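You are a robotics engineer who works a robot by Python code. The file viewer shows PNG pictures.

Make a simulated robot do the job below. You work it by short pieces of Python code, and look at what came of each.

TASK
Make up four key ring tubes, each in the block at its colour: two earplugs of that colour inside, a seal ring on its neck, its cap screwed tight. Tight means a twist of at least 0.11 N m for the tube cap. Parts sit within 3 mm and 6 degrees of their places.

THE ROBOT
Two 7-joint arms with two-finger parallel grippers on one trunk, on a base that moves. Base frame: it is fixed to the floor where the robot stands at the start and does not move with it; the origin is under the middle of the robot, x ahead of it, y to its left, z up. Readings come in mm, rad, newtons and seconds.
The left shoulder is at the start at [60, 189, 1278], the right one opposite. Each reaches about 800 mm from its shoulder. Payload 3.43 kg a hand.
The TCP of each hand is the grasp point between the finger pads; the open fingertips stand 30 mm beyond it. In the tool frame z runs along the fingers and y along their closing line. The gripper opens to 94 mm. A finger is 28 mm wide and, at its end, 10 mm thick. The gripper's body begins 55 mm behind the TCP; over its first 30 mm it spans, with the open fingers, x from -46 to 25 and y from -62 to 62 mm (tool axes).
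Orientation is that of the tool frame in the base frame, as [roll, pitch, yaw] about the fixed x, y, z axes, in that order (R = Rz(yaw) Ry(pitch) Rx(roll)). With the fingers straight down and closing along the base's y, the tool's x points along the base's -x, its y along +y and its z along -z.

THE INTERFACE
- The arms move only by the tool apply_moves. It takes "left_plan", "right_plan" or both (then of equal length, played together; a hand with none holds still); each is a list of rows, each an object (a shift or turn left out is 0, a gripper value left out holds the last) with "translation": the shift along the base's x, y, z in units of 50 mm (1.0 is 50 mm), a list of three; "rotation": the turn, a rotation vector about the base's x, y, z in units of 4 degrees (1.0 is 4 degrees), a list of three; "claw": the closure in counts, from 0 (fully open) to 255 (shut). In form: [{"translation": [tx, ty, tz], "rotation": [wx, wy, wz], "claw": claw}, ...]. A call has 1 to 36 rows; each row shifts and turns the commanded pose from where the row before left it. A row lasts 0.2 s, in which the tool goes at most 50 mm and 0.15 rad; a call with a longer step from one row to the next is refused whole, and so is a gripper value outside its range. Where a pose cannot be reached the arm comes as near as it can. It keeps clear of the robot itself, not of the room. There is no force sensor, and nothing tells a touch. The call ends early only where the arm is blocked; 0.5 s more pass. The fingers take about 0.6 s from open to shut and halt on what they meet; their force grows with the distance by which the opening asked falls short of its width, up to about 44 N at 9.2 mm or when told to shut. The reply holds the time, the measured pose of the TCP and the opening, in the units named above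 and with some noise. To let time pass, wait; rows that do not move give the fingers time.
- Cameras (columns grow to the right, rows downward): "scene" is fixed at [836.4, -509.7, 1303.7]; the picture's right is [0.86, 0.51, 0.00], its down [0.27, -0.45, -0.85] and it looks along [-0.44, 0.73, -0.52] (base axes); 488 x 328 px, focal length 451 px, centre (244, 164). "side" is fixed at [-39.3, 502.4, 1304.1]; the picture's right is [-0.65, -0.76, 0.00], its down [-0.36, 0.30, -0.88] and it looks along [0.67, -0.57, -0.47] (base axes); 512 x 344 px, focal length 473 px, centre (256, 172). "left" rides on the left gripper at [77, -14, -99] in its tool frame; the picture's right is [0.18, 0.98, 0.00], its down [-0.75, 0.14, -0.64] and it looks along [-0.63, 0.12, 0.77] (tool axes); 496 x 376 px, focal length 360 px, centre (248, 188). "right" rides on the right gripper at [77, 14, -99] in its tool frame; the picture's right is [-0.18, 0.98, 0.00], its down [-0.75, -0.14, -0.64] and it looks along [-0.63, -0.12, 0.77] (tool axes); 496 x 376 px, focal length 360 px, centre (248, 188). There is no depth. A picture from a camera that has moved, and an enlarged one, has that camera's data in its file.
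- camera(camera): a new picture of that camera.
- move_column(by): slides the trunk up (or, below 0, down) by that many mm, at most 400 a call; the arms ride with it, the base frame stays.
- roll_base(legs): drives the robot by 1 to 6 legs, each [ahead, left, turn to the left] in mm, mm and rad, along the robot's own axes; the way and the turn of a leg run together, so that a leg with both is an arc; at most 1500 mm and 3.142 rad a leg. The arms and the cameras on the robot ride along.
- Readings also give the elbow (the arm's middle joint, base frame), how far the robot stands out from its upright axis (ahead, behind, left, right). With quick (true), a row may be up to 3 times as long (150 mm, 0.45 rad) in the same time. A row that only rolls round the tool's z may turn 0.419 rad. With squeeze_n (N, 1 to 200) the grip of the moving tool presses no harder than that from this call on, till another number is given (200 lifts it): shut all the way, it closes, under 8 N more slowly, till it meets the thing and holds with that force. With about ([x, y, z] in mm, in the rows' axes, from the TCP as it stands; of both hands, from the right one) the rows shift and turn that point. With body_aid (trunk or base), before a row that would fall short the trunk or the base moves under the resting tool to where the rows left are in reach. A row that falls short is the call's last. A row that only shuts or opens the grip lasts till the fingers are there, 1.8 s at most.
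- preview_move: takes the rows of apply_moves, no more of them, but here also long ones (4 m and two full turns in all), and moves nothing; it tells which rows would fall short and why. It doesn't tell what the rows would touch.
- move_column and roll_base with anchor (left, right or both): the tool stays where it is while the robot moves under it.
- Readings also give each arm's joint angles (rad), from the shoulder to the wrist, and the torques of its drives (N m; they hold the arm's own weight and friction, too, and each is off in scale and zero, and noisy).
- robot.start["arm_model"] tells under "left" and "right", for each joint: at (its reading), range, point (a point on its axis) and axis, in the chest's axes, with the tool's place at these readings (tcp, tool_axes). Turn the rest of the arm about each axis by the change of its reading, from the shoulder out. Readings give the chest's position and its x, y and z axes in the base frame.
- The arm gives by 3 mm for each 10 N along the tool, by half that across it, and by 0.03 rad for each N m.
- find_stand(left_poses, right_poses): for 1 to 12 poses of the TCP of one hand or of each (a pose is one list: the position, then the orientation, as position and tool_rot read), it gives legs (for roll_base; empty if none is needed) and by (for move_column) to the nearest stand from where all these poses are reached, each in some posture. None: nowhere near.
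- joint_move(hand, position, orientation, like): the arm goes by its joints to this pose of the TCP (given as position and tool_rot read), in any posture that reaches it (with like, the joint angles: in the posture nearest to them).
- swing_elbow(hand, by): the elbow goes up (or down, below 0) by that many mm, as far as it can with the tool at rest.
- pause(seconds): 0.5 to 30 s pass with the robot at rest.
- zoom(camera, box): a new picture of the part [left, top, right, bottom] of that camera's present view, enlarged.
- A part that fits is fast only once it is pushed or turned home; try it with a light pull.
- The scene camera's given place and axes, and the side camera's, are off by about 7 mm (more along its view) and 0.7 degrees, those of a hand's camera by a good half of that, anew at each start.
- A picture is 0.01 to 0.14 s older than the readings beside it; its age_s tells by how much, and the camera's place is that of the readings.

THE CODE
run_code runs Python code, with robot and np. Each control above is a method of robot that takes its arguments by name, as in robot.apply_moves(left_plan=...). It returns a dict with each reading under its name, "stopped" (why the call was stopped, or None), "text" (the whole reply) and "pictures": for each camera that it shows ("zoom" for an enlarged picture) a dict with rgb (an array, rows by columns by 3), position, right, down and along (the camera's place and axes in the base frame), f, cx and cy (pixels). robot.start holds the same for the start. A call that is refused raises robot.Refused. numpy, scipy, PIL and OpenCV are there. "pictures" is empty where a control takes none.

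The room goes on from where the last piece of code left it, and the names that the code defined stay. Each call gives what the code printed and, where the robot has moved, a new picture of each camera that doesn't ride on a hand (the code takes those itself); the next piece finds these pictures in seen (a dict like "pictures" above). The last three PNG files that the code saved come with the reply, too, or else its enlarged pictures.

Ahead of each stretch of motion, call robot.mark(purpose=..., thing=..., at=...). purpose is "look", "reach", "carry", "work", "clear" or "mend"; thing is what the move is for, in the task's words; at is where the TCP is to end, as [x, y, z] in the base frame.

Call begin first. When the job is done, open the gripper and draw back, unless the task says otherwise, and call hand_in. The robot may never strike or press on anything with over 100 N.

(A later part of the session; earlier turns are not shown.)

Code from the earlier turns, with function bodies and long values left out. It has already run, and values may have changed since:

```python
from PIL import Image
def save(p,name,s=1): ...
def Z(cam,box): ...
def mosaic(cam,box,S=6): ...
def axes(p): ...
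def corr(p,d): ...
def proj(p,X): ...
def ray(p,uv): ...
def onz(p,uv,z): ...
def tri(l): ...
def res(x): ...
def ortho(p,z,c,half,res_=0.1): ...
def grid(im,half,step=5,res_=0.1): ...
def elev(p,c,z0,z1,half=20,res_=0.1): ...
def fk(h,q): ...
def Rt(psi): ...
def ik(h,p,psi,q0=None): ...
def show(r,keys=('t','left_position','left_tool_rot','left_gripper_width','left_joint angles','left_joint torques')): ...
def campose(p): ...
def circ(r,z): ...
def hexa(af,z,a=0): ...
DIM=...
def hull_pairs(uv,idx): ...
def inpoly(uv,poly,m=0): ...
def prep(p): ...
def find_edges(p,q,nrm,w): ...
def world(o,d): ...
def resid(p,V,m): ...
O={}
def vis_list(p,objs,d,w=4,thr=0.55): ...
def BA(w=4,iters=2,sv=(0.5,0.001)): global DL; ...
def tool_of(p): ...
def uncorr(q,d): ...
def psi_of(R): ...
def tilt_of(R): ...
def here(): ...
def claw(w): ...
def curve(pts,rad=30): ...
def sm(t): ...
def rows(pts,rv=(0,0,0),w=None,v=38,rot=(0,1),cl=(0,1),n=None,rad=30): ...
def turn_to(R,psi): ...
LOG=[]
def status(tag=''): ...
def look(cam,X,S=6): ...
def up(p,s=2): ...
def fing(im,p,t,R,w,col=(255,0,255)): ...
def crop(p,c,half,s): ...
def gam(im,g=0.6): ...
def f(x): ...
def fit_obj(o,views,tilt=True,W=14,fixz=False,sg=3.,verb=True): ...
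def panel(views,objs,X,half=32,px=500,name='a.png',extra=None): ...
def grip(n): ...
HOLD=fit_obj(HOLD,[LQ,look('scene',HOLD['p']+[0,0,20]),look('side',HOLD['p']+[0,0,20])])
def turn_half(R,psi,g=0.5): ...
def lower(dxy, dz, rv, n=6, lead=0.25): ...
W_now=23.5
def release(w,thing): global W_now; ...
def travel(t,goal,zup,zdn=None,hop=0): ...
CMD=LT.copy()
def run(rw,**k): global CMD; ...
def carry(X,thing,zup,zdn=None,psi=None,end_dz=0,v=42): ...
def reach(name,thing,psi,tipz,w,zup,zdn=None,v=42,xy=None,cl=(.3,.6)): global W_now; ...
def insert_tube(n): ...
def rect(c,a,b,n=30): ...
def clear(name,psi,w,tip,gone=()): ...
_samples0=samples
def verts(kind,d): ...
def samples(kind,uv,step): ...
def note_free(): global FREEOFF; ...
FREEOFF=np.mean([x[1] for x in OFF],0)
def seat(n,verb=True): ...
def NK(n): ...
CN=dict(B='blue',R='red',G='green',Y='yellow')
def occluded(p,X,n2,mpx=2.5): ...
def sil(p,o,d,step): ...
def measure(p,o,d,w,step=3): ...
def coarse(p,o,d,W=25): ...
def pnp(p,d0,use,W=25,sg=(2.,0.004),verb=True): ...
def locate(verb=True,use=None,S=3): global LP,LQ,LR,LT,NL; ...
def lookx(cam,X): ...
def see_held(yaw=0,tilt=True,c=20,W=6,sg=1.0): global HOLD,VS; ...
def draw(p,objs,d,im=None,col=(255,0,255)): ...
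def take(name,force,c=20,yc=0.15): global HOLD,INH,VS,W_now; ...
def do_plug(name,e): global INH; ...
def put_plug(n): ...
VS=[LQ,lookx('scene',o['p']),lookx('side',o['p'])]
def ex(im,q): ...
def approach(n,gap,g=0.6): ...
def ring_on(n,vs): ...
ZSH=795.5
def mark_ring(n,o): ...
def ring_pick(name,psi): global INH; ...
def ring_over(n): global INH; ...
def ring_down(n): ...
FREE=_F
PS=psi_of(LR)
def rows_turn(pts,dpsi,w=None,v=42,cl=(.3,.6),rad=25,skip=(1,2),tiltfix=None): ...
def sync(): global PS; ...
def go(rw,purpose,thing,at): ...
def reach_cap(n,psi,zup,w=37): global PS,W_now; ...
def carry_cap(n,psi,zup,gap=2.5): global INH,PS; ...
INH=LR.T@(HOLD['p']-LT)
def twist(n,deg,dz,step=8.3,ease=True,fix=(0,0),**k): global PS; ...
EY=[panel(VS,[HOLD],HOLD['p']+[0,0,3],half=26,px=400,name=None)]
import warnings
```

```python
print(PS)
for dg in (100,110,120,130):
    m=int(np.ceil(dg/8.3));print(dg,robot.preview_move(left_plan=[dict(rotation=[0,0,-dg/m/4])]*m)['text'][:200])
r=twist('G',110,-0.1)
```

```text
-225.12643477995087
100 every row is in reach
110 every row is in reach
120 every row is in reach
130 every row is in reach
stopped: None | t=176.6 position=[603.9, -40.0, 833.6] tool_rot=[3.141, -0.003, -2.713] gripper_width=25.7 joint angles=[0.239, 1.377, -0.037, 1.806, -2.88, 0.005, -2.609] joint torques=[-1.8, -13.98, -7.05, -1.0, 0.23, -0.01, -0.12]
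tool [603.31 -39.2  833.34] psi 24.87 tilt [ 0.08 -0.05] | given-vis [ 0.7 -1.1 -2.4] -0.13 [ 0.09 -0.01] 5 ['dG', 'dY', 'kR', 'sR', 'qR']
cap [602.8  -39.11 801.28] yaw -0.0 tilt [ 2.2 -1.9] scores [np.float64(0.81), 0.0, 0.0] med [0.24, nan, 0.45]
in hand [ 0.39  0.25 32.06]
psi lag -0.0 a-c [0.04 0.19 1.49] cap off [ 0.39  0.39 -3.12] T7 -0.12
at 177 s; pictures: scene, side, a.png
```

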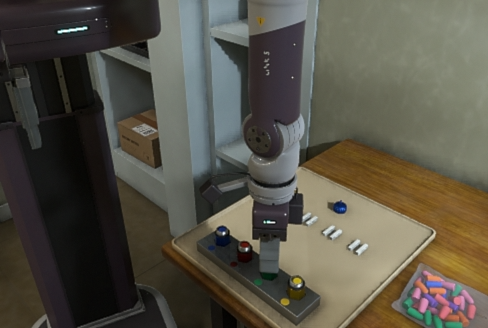

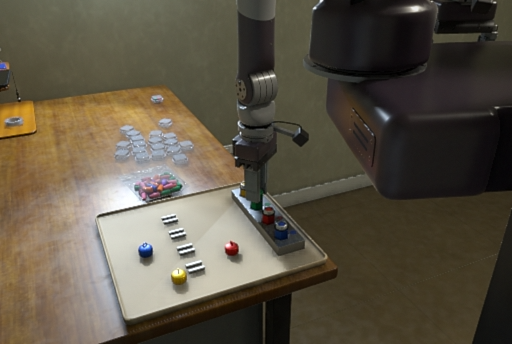

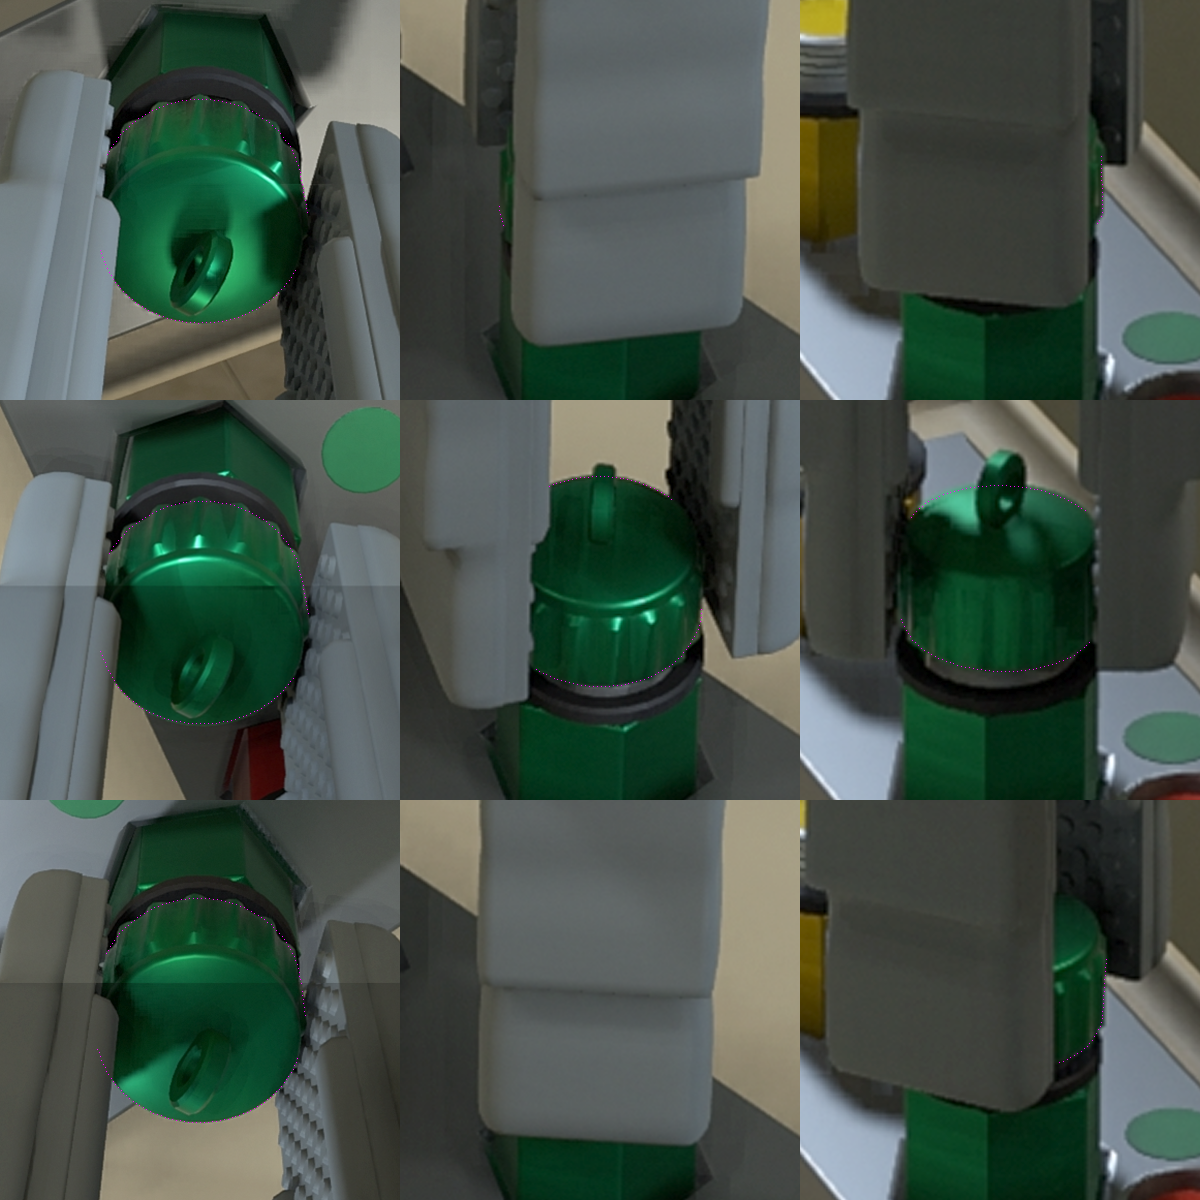

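```python
def rewind(n,deg,dxyz=(0,0,0),w=35,force=14):
    global PS,W_now,INH
    robot.mark(purpose='work',thing=CN[n]+' cap',at=LT.round(1).tolist())
    m=int(np.ceil((deg-16)/23.5));rw=[dict(claw=claw(w)),dict(rotation=[0,0,2],translation=(np.array(dxyz)/50).tolist())]+[dict(rotation=[0,0,(deg-16)/m/4])]*m+[dict(rotation=[0,0,2])]
    pv=robot.preview_move(left_plan=rw)['text']
    if 'every row is in reach' not in pv: print(pv);raise RuntimeError('reach')
    r=run(rw);PS+=deg;W_now=r['left_gripper_width'];t,R=locate();sync()
    print('a-c',(t-CMD).round(2),'cap in hand',(R.T@(HOLD['p']-t)).round(2));return t,R
CAPZ=HOLD['p'][2]
d=np.r_[NK('G')[:2],CAPZ+32.8]-(CMD+[0,0.2,0.2]);print(d)
t,R=rewind('G',600,d)
INH=R.T@(np.r_[NK('G')[:2],CAPZ]-t)
t,R=see_held(c=5,W=7);panel(VS,[HOLD],HOLD['p']+[0,0,3],half=30,px=500);
```

```text
[-0.854 -0.303  2.022]
stopped: None | t=182.7 position=[602.9, -40.7, 836.7] tool_rot=[-3.139, 0.002, 1.491] gripper_width=34.9 joint angles=[0.243, 1.3, 0.098, 1.744, 2.405, 0.003, 2.588] joint torques=[-1.87, -13.9, -7.09, -0.95, 0.35, 0.0, -0.07]
tool [602.68 -39.14 836.08] psi -94.54 tilt [0.  0.1] | given-vis [ 1.  -0.1 -0.6] -0.06 [ 0.01 -0.  ] 5 ['dR', 'sR', 'sY', 'qR', 'qY']
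a-c [0.26 0.56 2.21] cap in hand [ 0.1   0.12 34.81]
tool [602.68 -39.14 836.08] psi -94.55 tilt [-0.   0.1] | given-vis [ 1.  -0.1 -0.5] -0.06 [ 0.01 -0.  ] 5 ['dR', 'sR', 'sY', 'qR', 'qY']
cap [602.36 -39.36 801.18] yaw -0.0 tilt [-1.   2.7] scores [np.float64(0.92), np.float64(0.97), np.float64(0.98)] med [0.5, 0.33, 0.42]
in hand [-0.18 -0.3  34.89]
at 183 s; pictures: scene, side, a.png
```

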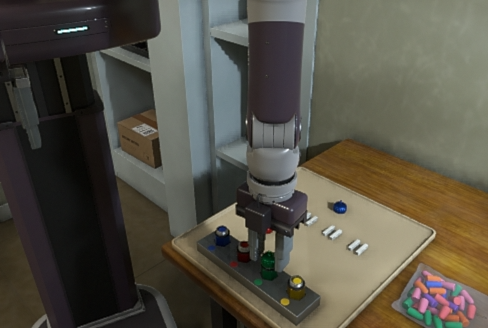

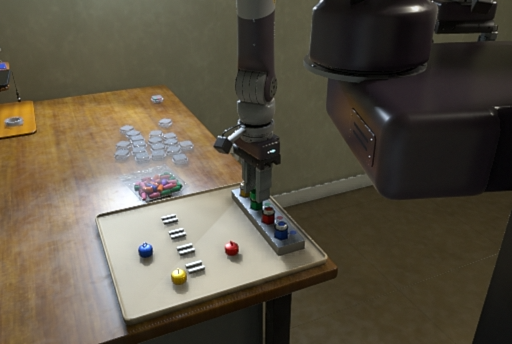

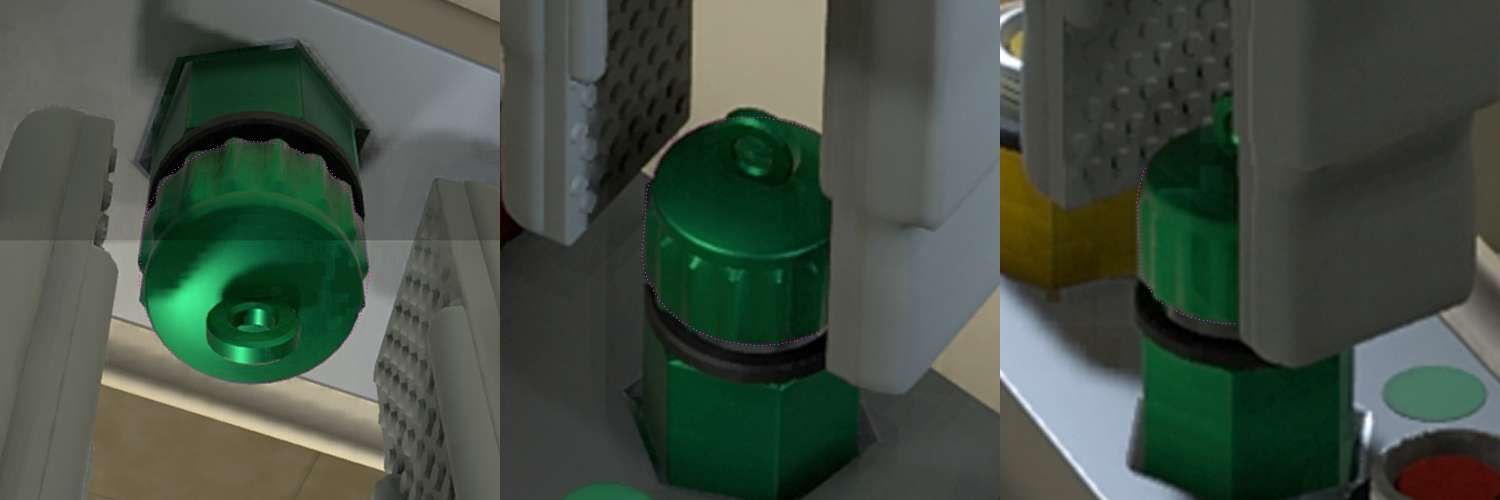

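```python
CMD=CMD+[0,0,1.9]
r=run([dict(translation=[-0.1/50,-0.2/50,-1.7/50]),dict(claw=255)],squeeze_n=14);W_now=r['left_gripper_width']
t,R=locate();INH=R.T@(np.r_[NK('G')[:2],801.2]-t);INH[1]=0.1;print(INH,(t-CMD).round(2))
t,R=see_held(c=5,W=7);EY=[panel(VS,[HOLD],HOLD['p']+[0,0,3],half=26,px=400,name=None)]
r=twist('G',130,-0.55)
```

```text
stopped: None | t=183.8 position=[604.0, -38.2, 833.6] tool_rot=[-3.139, 0.003, 1.484] gripper_width=25.9 joint angles=[0.244, 1.34, 0.031, 1.773, 2.398, 0.003, 2.587] joint torques=[-1.61, -14.43, -7.27, -0.94, 0.2, 0.1, -0.04]
tool [602.42 -39.05 833.68] psi -94.93 tilt [0.2  0.07] | given-vis [ 1.9  0.9 -1.8] -0.02 [0.02 0.  ] 4 ['dR', 'sR', 'qR', 'qY']
[-0.393  0.1   32.477] [ 0.1   0.85 -0.4 ]
tool [602.42 -39.05 833.68] psi -94.93 tilt [0.2  0.07] | given-vis [ 1.9  0.9 -1.8] -0.02 [0.02 0.  ] 4 ['dR', 'sR', 'qR', 'qY']
cap [602.73 -39.71 801.49] yaw 0.0 tilt [-0.9 -2.6] scores [np.float64(0.86), np.float64(0.97), 0.0] med [0.3, 0.5, 0.67]
in hand [-0.58  0.48 32.19]
stopped: None | t=187.7 position=[602.0, -40.9, 833.2] tool_rot=[-3.138, 0.002, -0.787] gripper_width=25.6 joint angles=[0.236, 1.318, 0.077, 1.747, 1.286, -0.005, 1.435] joint torques=[-2.98, -14.57, -7.9, -1.1, 0.34, 0.69, -0.04]
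tool [602.44 -39.46 833.71] psi 135.0 tilt [-0.12 -0.22] | given-vis [ 2.3 -0.8 -0.4] -0.09 [ 0.02 -0.  ] 5 ['dG', 'sR', 'sY', 'qR', 'qY']
cap [602.19 -39.18 801.43] yaw -0.0 tilt [ 1.6 -0. ] scores [np.float64(0.81), np.float64(0.99), np.float64(0.9)] med [0.42, 0.48, 0.55]
in hand [-0.34  0.12 32.29]
psi lag -0.45 a-c [-0.29  1.05  0.19] cap off [-0.23  0.32 -2.97] T7 -0.04
at 188 s; pictures: scene, side, a.png
```

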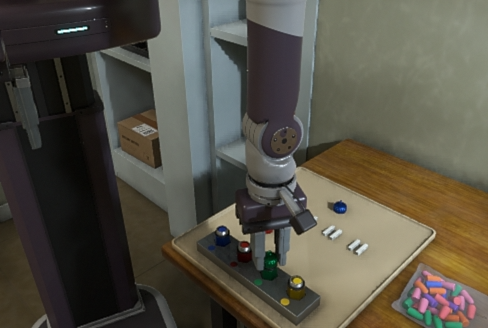

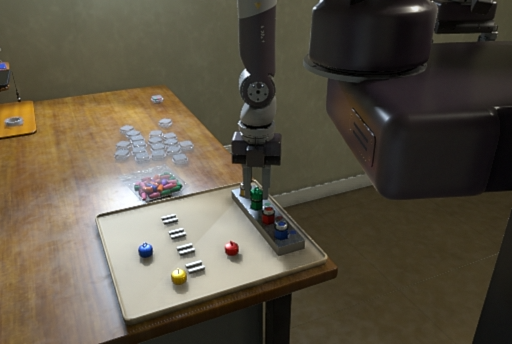

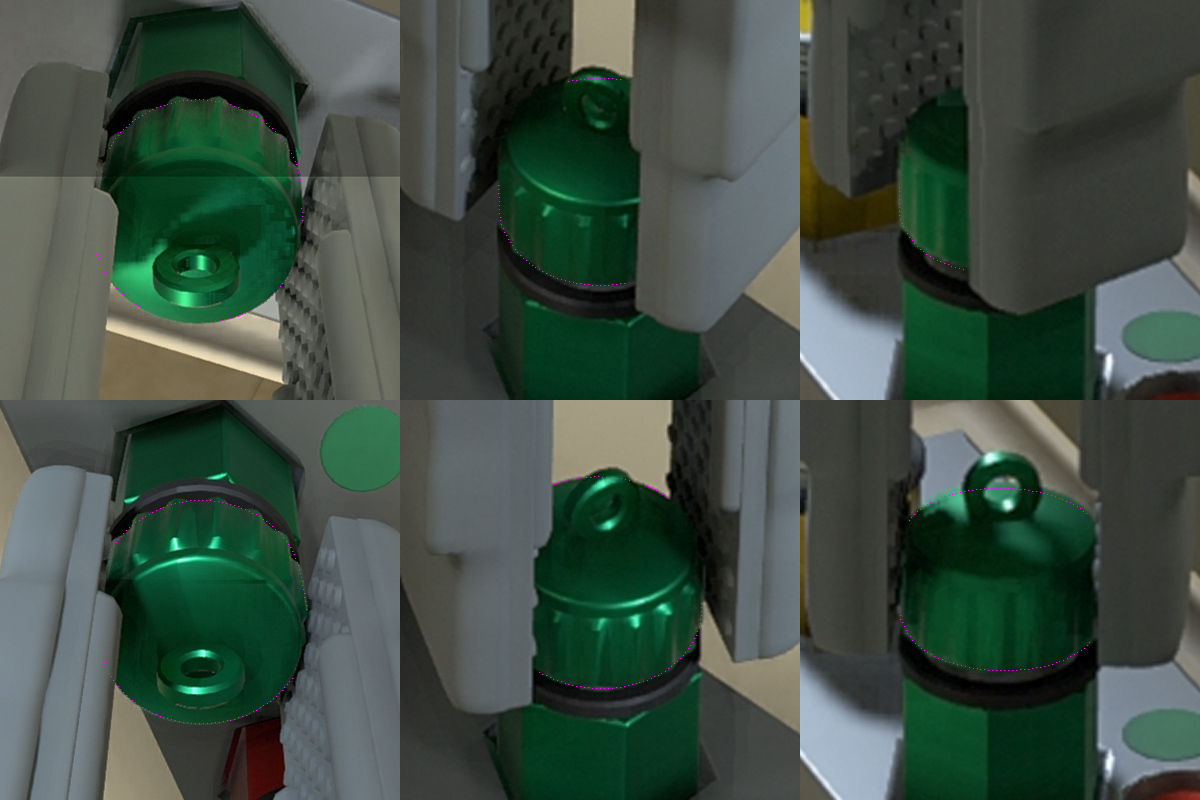

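```python
def tube_z(n):
    o=fit_obj(dict(kind='ringo',p=O['q'+n]['p'].copy()),VS,W=4,sg=1.5,tilt=False,verb=False);return o
_v1=verts;_s1=samples
def verts(kind,d):
    if kind=='ringo': return np.vstack([circ(d['ro'],0),circ(d['ro'],d['rh'])])
    return _v1(kind,d)
def samples(kind,uv,step):
    if kind=='ringo':
        i,j,a=_samples0('plug',uv,step);k=(i<48)&(j<48);return i[k],j[k],a[k]
    return _s1(kind,uv,step)
o=tube_z('G');print(o['p'],O['qG']['p'])
panel(VS,[O['qG']],NK('G')-[0,0,8],half=20,px=600);
```

```text
[602.161 -39.    796.315] [602.767 -39.168 795.51 ]
at 188 s; pictures: a.png
```

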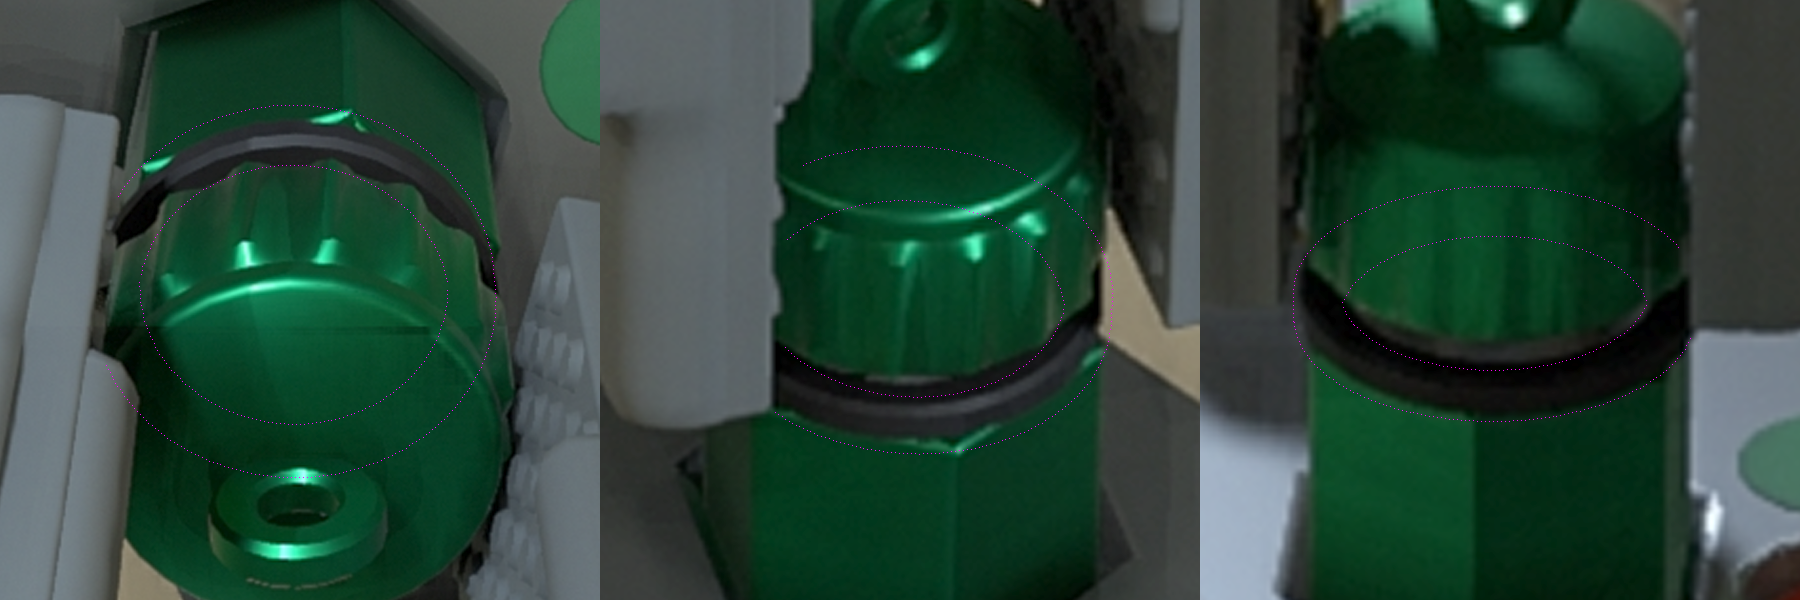

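```python
def gap(n):
    o=tube_z(n);print('tube lift',round(o['p'][2]-ZSH,2),'cap above ring bottom',round(HOLD['p'][2]-o['p'][2],2))
r=twist('G',180,-1.8,fix=(-0.2,0.7));gap('G')
```

```text
stopped: None | t=192.6 position=[603.3, -39.5, 832.3] tool_rot=[-3.141, -0.009, 2.352] gripper_width=25.6 joint angles=[0.239, 1.335, 0.051, 1.752, -0.264, 0.01, -0.161] joint torques=[-2.64, -14.42, -7.64, -1.22, 0.24, -0.11, -0.08]
tool [602.62 -39.54 832.29] psi -45.13 tilt [ 0.37 -0.41] | given-vis [ 1.  -0.3 -0.1] -0.09 [-0.   -0.02] 6 ['dR', 'dY', 'sR', 'sY', 'qR', 'qY']
cap [602.96 -39.42 799.98] yaw -0.0 tilt [ 0.4 -1.4] scores [np.float64(0.78), np.float64(0.99), np.float64(0.93)] med [0.38, 0.5, 0.33]
in hand [-0.46  0.3  32.31]
psi lag -0.13 a-c [ 0.78 -0.15  0.57] cap off [ 0.54  0.08 -4.42] T7 -0.08
tube lift 0.11 cap above ring bottom 4.38
at 193 s; pictures: scene, side, a.png
```

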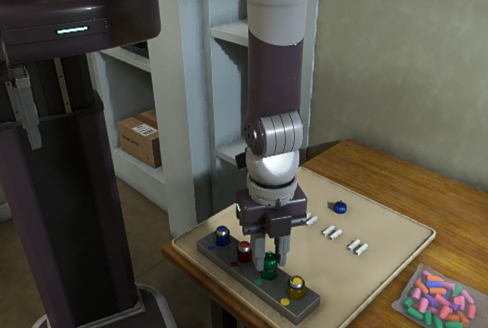

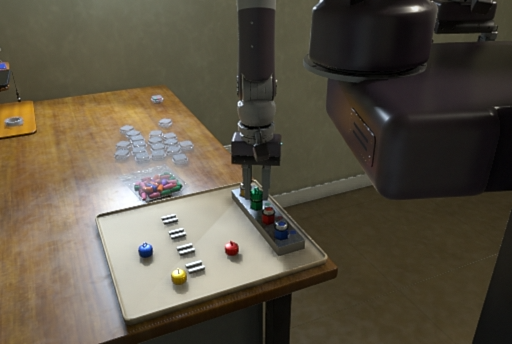

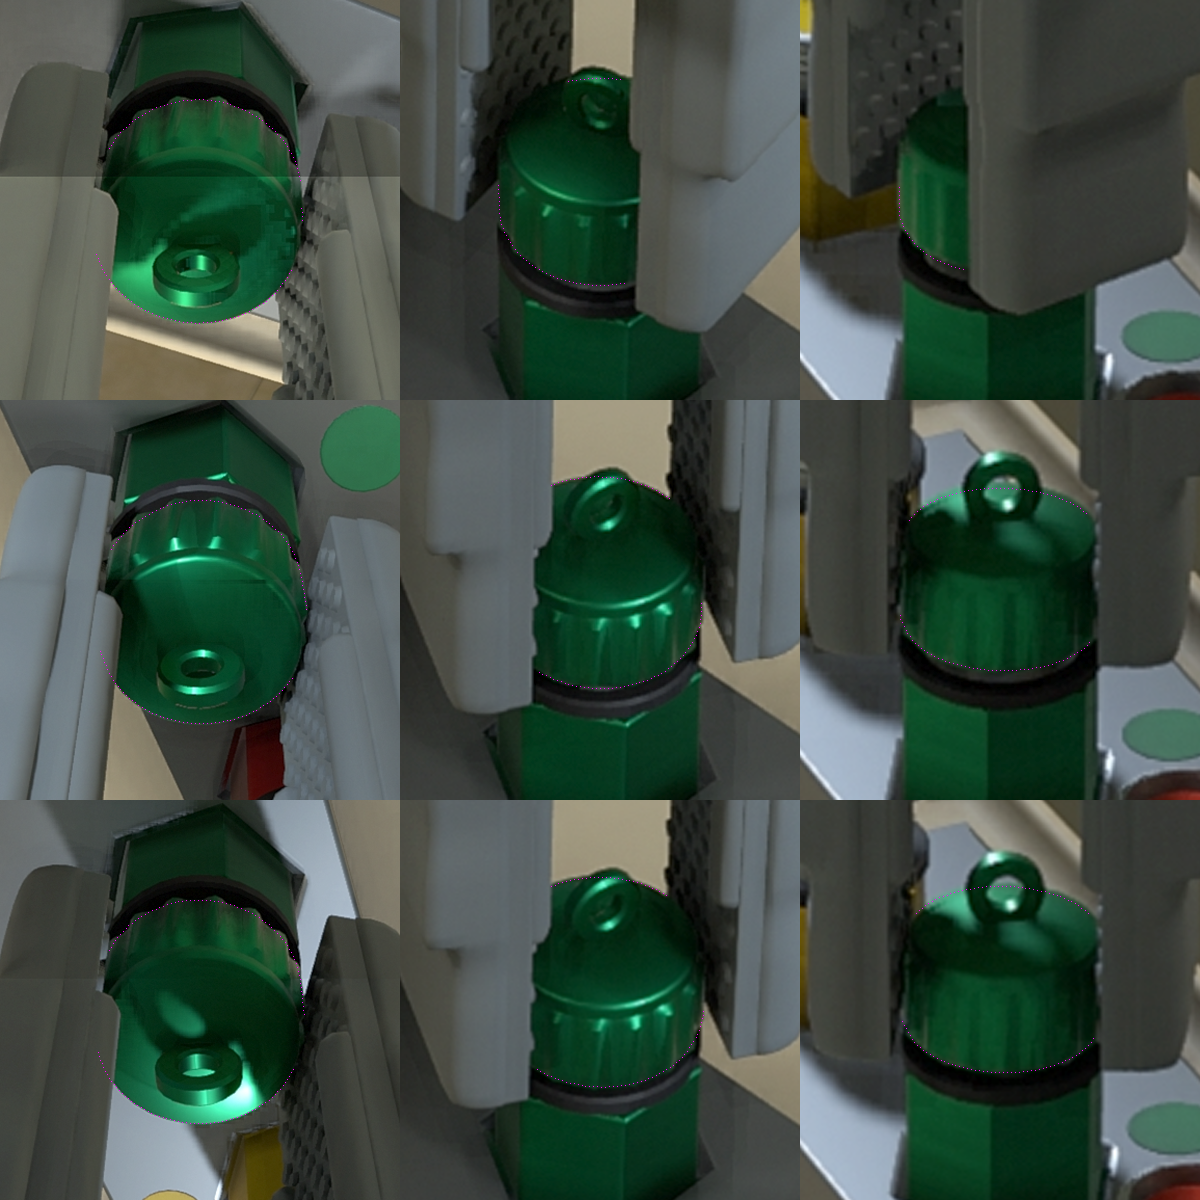

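```python
r=twist('G',180,-0.75,fix=(0.2,0.2));gap('G')
```

```text
stopped: None | t=197.6 position=[603.8, -39.7, 832.5] tool_rot=[3.139, 0.003, -0.788] gripper_width=25.6 joint angles=[0.241, 1.367, -0.012, 1.789, -1.824, 0.0, -1.745] joint torques=[-1.16, -14.88, -7.74, -1.44, 0.24, 0.13, -0.14]
tool [602.94 -39.2  832.46] psi 134.95 tilt [ 0.17 -0.13] | given-vis [ 1.7 -0.6 -0.6] -0.07 [ 0.01 -0.  ] 5 ['dG', 'sR', 'sY', 'qR', 'qY']
cap [602.61 -39.06 800.19] yaw -0.0 tilt [ 0.6 -0.3] scores [np.float64(0.81), np.float64(0.98), np.float64(0.94)] med [0.36, 0.41, 0.47]
in hand [-0.21  0.13 32.27]
psi lag 0.09 a-c [0.21 0.41 1.48] cap off [ 0.19  0.44 -4.2 ] T7 -0.14
tube lift 1.11 cap above ring bottom 3.59
at 198 s; pictures: scene, side, a.png
```

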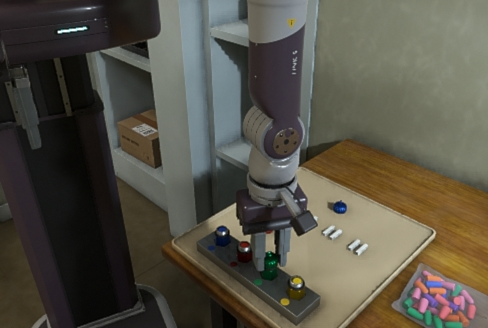

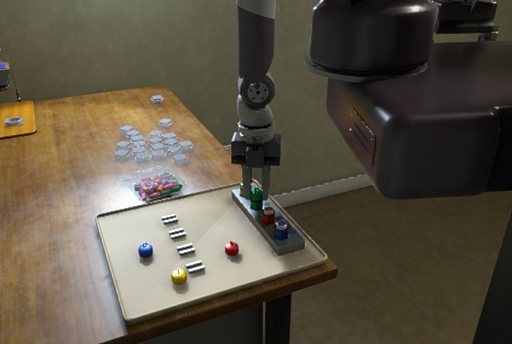

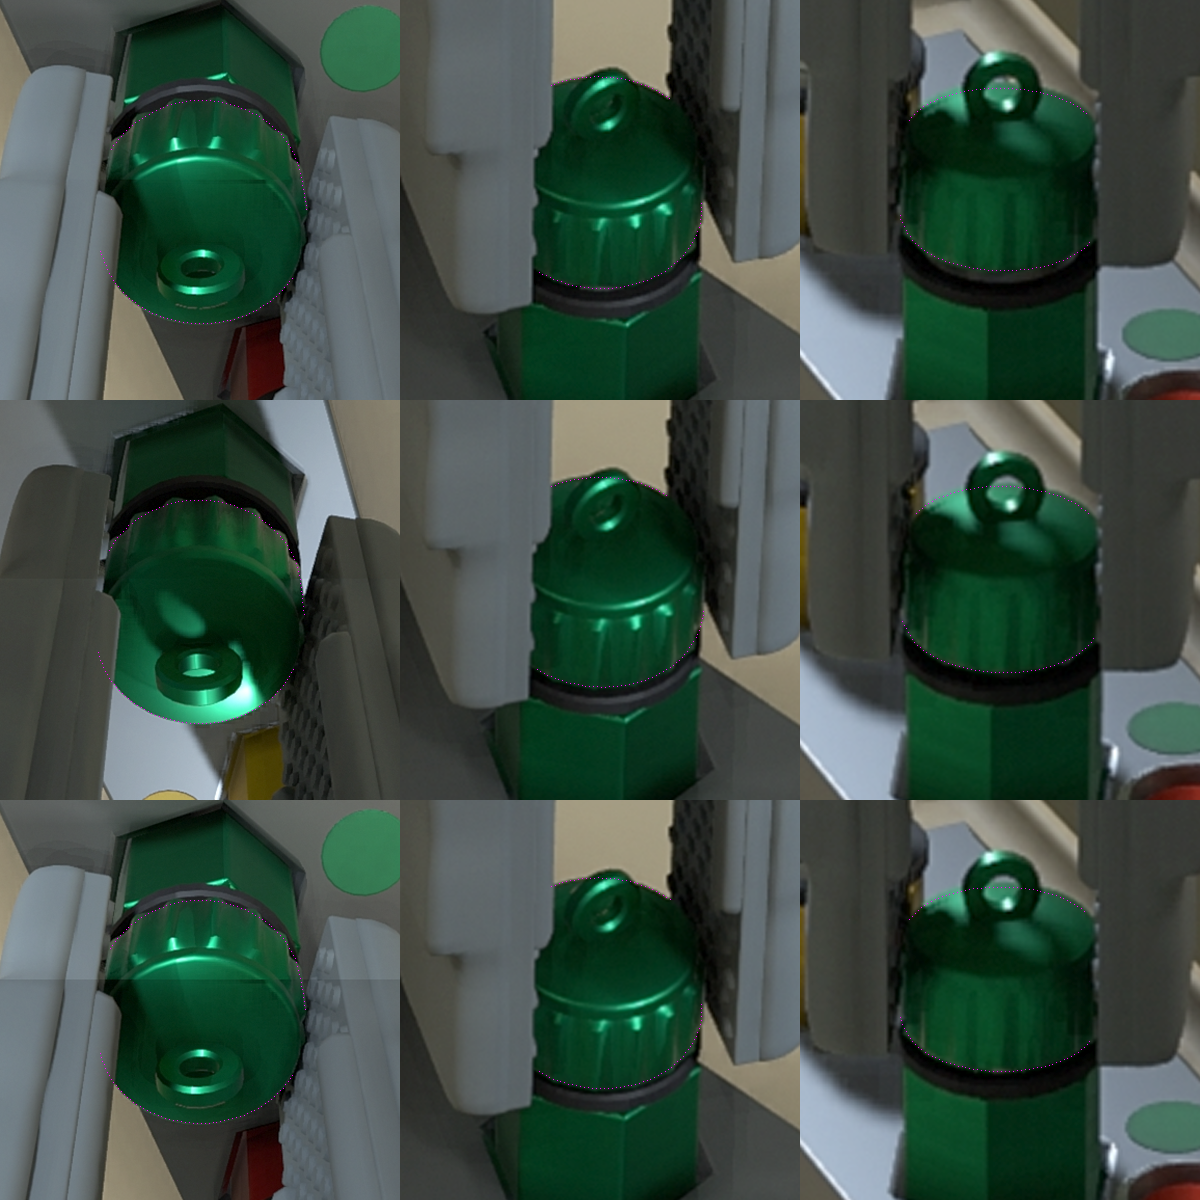

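```python
r=twist('G',126,-1.7);gap('G')
```

```text
stopped: None | t=201.2 position=[603.2, -39.6, 831.3] tool_rot=[3.141, -0.003, -2.983] gripper_width=25.6 joint angles=[0.241, 1.36, 0.014, 1.77, -2.882, 0.0, -2.882] joint torques=[-1.33, -13.55, -7.4, -1.16, 0.34, 0.29, -0.12]
tool [602.98 -39.59 830.99] psi 9.12 tilt [ 0.17 -0.16] | given-vis [ 1.3 -0.5 -1.9] -0.09 [ 0.07 -0.  ] 4 ['dG', 'dY', 'sR', 'qR']
cap [603.4  -39.67 798.85] yaw 0.0 tilt [-2.7 -3.5] scores [np.float64(0.77), 0.0, 0.0] med [0.31, 0.57, 0.65]
in hand [-0.48 -0.24 32.14]
psi lag 0.16 a-c [ 0.96 -0.04  1.71] cap off [ 0.98 -0.17 -5.55] T7 -0.12
tube lift 0.17 cap above ring bottom 3.18
at 201 s; pictures: scene, side, a.png
```

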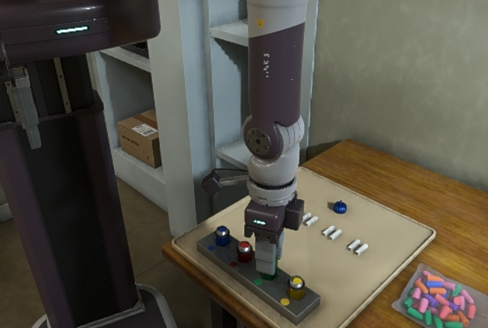

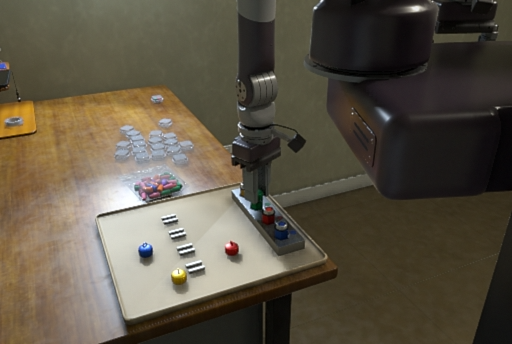

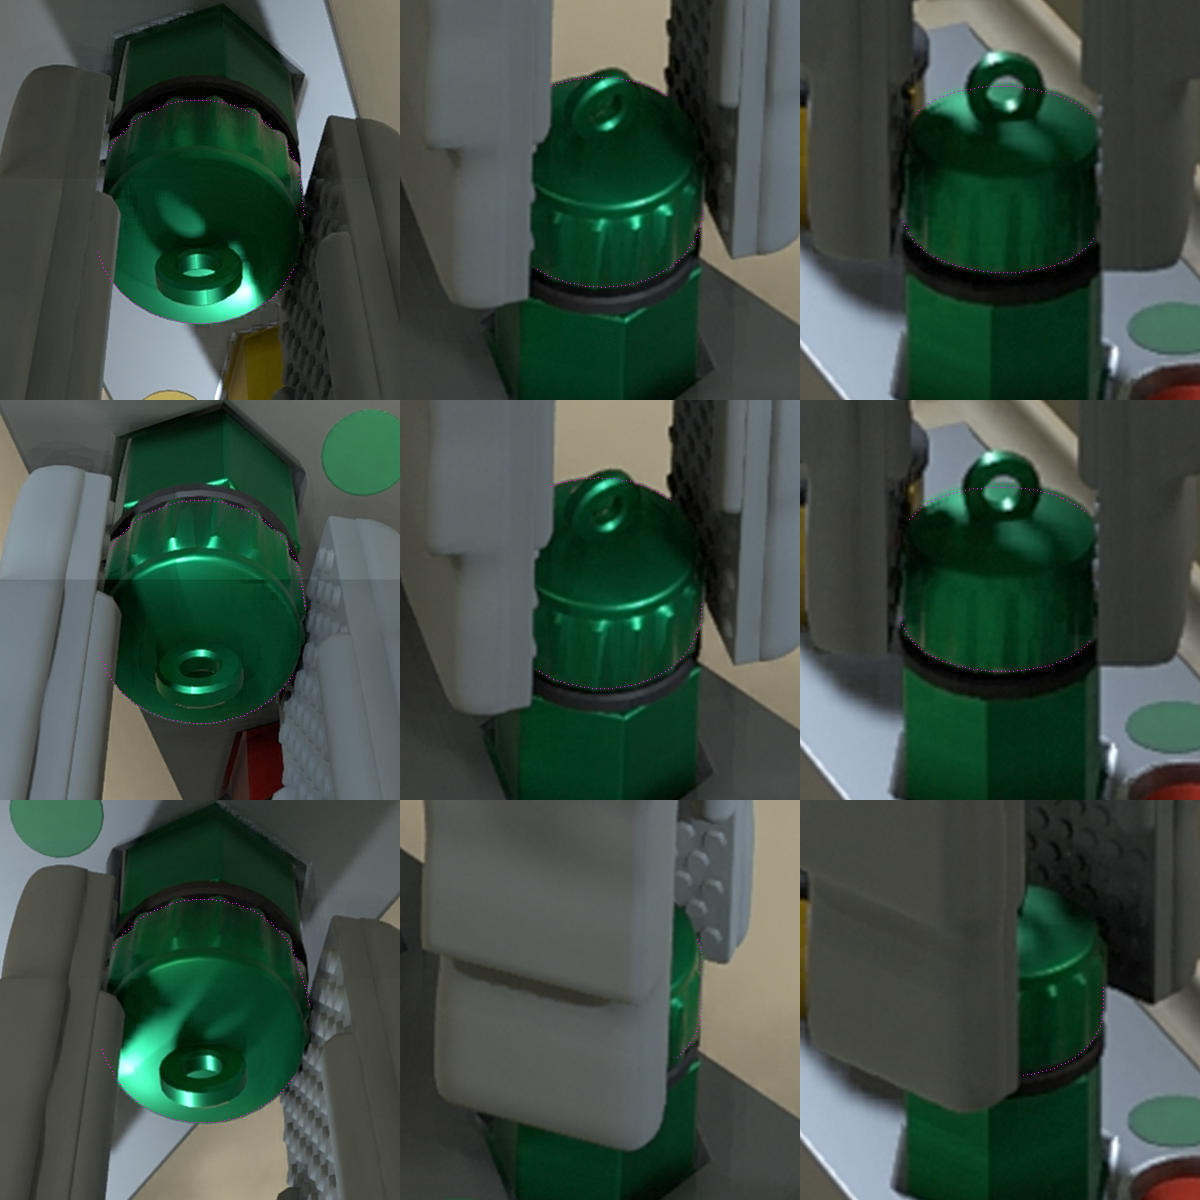

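```python
CAPZ=798.7
t,R=rewind('G',306,np.r_[0.8*(NK('G')[:2]-LT[:2]),0.4])
r=grip(14);W_now=r['left_gripper_width']
t,R=locate();INH=R.T@(np.r_[NK('G')[:2],CAPZ]-t);INH[1]=0.1;print(INH,(t-CMD).round(2))
t,R=see_held(c=5,W=7);gap('G');EY=[panel(VS,[HOLD],HOLD['p']+[0,0,3],half=26,px=400,name=None)]
r=twist('G',150,-0.8);gap('G')
```

```text
stopped: None | t=205.0 position=[601.9, -40.0, 830.2] tool_rot=[-3.141, 0.002, 2.358] gripper_width=34.3 joint angles=[0.239, 1.293, 0.143, 1.703, -0.204, -0.005, -0.215] joint torques=[-1.52, -13.83, -7.02, -0.61, 0.21, 0.16, -0.08]
tool [601.68 -39.43 830.12] psi -45.05 tilt [-0.05  0.06] | given-vis [ 0.7 -1.2 -0.6] 0.26 [ 0.07 -0.03] 7 ['dG', 'dR', 'dY', 'sR', 'sY', 'qR', 'qY']
a-c [0.12 0.05 0.44] cap in hand [-1.33  1.05 31.27]
stopped: None | t=205.9 position=[600.6, -39.0, 830.4] tool_rot=[-3.141, -0.001, 2.355] gripper_width=25.8 joint angles=[0.241, 1.306, 0.12, 1.719, -0.209, -0.005, -0.215] joint torques=[-1.11, -13.82, -7.12, -0.63, 0.24, 0.18, -0.06]
tool [601.44 -38.84 830.57] psi -44.91 tilt [0.05 0.05] | given-vis [ 0.9 -0.8 -1.8] -0.08 [ 0.03 -0.02] 6 ['dR', 'dY', 'sR', 'sY', 'qR', 'qY']
[-1.156  0.1   31.867] [-0.12  0.65  0.89]
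tool [601.44 -38.84 830.56] psi -44.91 tilt [0.05 0.05] | given-vis [ 0.9 -0.8 -1.8] -0.08 [ 0.03 -0.02] 6 ['dR', 'dY', 'sR', 'sY', 'qR', 'qY']
cap [602.44 -39.47 798.83] yaw -0.0 tilt [ 0.9 -1.9] scores [np.float64(0.81), np.float64(0.94), np.float64(0.92)] med [0.27, 0.8, 0.32]
in hand [-1.15  0.3  31.73]
tube lift 0.1 cap above ring bottom 3.23
stopped: None | t=210.3 position=[606.6, -41.2, 830.9] tool_rot=[3.139, 0.001, -0.255] gripper_width=25.7 joint angles=[0.243, 1.374, -0.012, 1.78, -1.511, -0.002, -1.527] joint torques=[-1.59, -15.18, -7.3, -1.17, 0.14, 0.1, -0.26]
tool [604.11 -39.51 830.5 ] psi 165.43 tilt [0.11 0.04] | given-vis [ 1.7 -1.1  0.1] -0.04 [-0.02  0.  ] 4 ['dR', 'kR', 'sR', 'qY']
cap [602.58 -39.42 798.53] yaw 0.0 tilt [-0.4  1.6] scores [np.float64(0.82), 0.0, np.float64(0.92)] med [0.69, 0.39, 0.52]
in hand [-1.45  0.26 31.98]
psi lag 0.48 a-c [0.51 0.93 1.62] cap off [ 0.17  0.08 -5.87] T7 -0.26
tube lift 0.2 cap above ring bottom 2.83
at 210 s; pictures: scene, side, a.png
```

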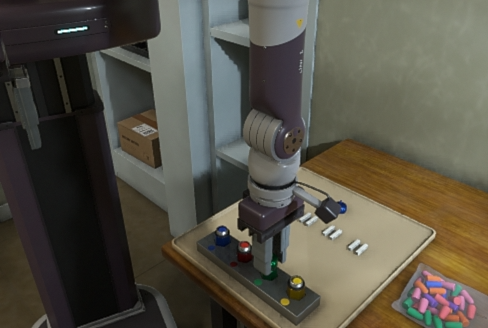

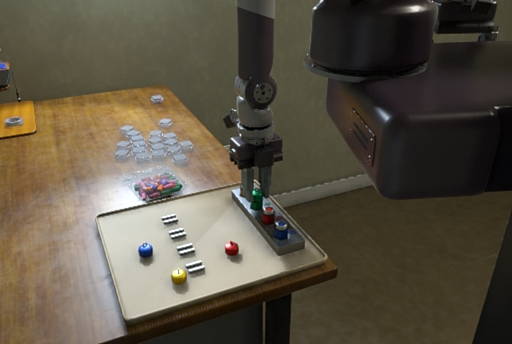

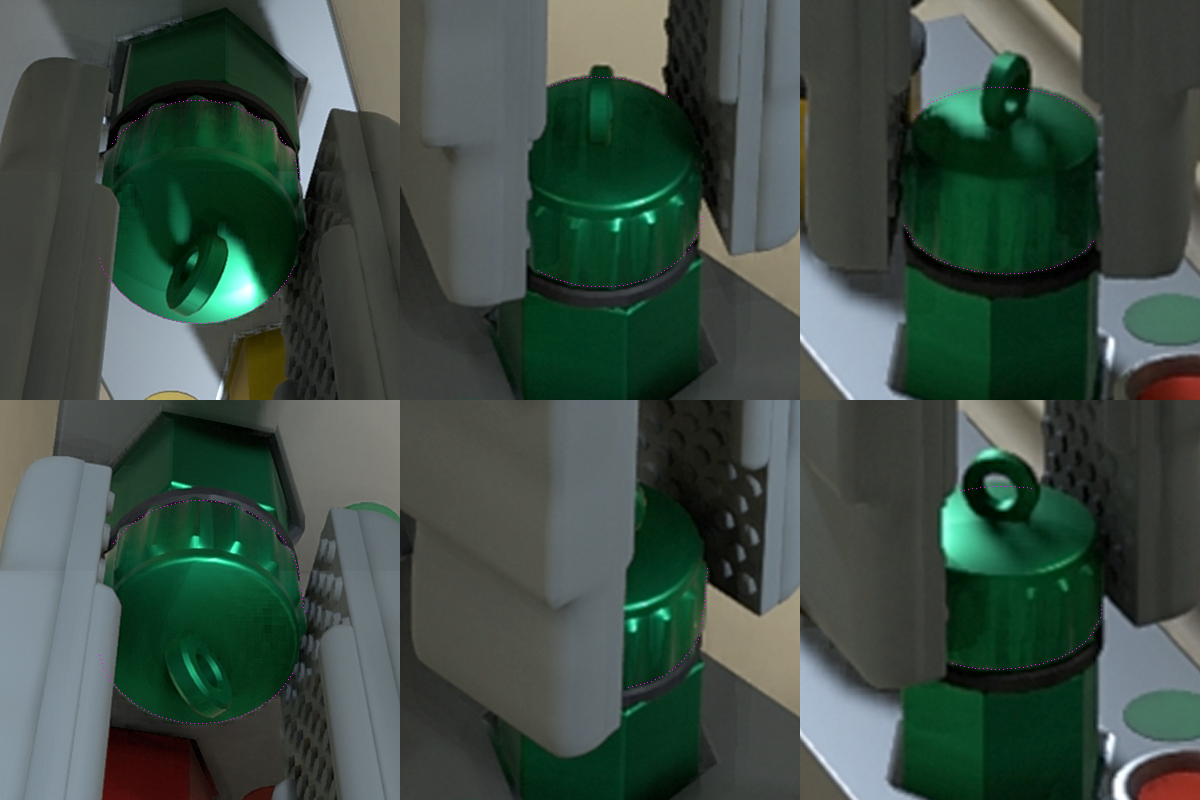

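```python
T=np.array([r['left_joint torques'] for r in LOG[:75]]);B5,B7=np.median(T[:,4]),np.median(T[:,6]);print('baseline',B5,B7,T[:,4].std(),T[:,6].std())
def torque(k=3):
    v=np.array([robot.pause(seconds=0.5)['left_joint torques'] for _ in range(k)]);print('twist by j7',(B7-v[:,6]).round(2),'by j5',(B5-v[:,4]).round(2));return B7-v[:,6].mean()
INH=LR.T@(HOLD['p']-LT);INH[1]=0.1
r=twist('G',20,-0.1,step=4,squeeze_n=21);gap('G');print(B7-r['left_joint torques'][6],B5-r['left_joint torques'][4])
torque(2)
```

```text
baseline 0.27 -0.07 0.1353439076328644 0.06629898608240971
stopped: None | t=211.8 position=[604.6, -40.5, 831.4] tool_rot=[3.141, 0.005, -0.6] gripper_width=26.0 joint angles=[0.239, 1.429, -0.124, 1.838, -1.688, 0.0, -1.691] joint torques=[-2.33, -14.44, -7.35, -1.11, 0.06, -0.12, -0.29]
tool [603.96 -39.97 830.41] psi 145.75 tilt [ 0.23 -0.1 ] | given-vis [ 2.3 -2.3 -0.8] -0.1 [0.   0.01] 4 ['dG', 'sR', 'qR', 'qY']
cap [602.52 -39.36 798.47] yaw 0.0 tilt [0.6 1.6] scores [np.float64(0.82), np.float64(0.97), np.float64(0.93)] med [0.65, 0.41, 0.64]
in hand [-1.4   0.28 31.95]
psi lag 0.31 a-c [0.54 0.93 1.63] cap off [ 0.1   0.14 -5.93] T7 -0.29
tube lift 0.18 cap above ring bottom 2.79
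0.21999999999999997 0.21000000000000002
twist by j7 [0.16 0.16] by j5 [0.17 0.17]
at 213 s; pictures: scene, side, a.png
```

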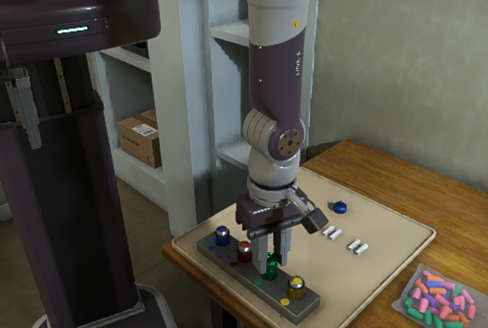

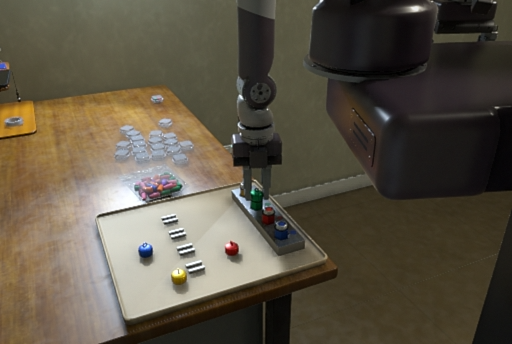

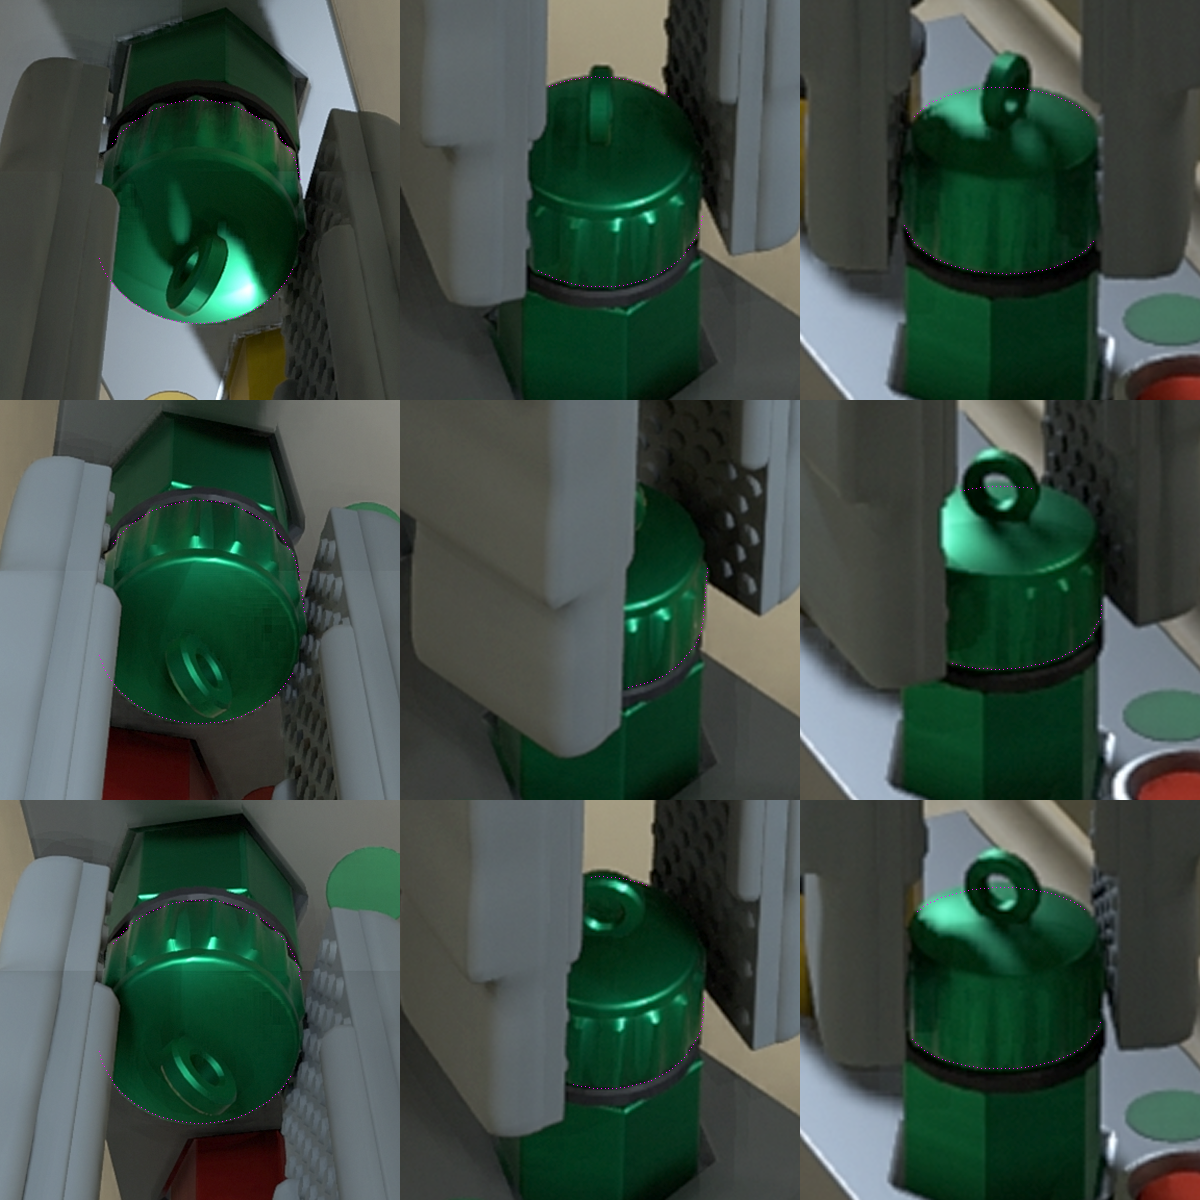

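```python
O['cG']=dict(kind='cap',p=HOLD['p'].copy())
FREE.remove('sG');FREE.remove('qG');FREE.append('cG')
def rebase():
    global CMD,FREEOFF
    print('rebase',(LT-CMD).round(2));CMD=LT.copy();FREEOFF=np.zeros(3)
def done(n):
    release(37,CN[n]+' cap');locate(verb=False);sync();rebase()
done('G');print(PS)
def plan_cap(n,psi,zup,w=37):
    goal=np.r_[O['k'+n]['p'][:2],DIM['z0']+3.0+30]
    return rows_turn(travel(CMD+FREEOFF,goal,zup,zup-4),psi-PS,w=None if abs(w-W_now)<3 else (W_now,w),skip=(1,2)),goal
rw,goal=plan_cap('R',PS+250,868);print(len(rw),robot.preview_move(left_plan=rw)['text'])
# would the wrist then wind on to about 285 degrees over the red tube?
g2=NK('R')+[0,0,35]
for add in (230,250):
    r2=rows_turn(travel(goal,g2,850,848),add,skip=(1,2))
    def merge(rw,k=2):
        return [dict(translation=np.sum([r['translation'] for r in rw[i:i+k]],0).tolist(),rotation=np.sum([r['rotation'] for r in rw[i:i+k]],0).tolist()) for i in range(0,len(rw),k)]
    print(add,len(r2),robot.preview_move(left_plan=merge(rw)+merge(r2))['text'])
```

```text
stopped: None | t=213.4 position=[605.0, -41.0, 831.4] tool_rot=[3.141, 0.006, -0.612] gripper_width=37.0 joint angles=[0.237, 1.431, -0.129, 1.841, -1.691, 0.0, -1.696] joint torques=[-1.12, -14.23, -7.31, -1.02, 0.24, 0.06, -0.11]
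rebase [0.11 0.18 1.94]
-214.92052819668197
36 every row is in reach
230 33 every row is in reach
250 36 every row is in reach
at 213 s; pictures: scene, side, 1923_zoom.png, 1924_zoom.png, 1925_zoom.png
```

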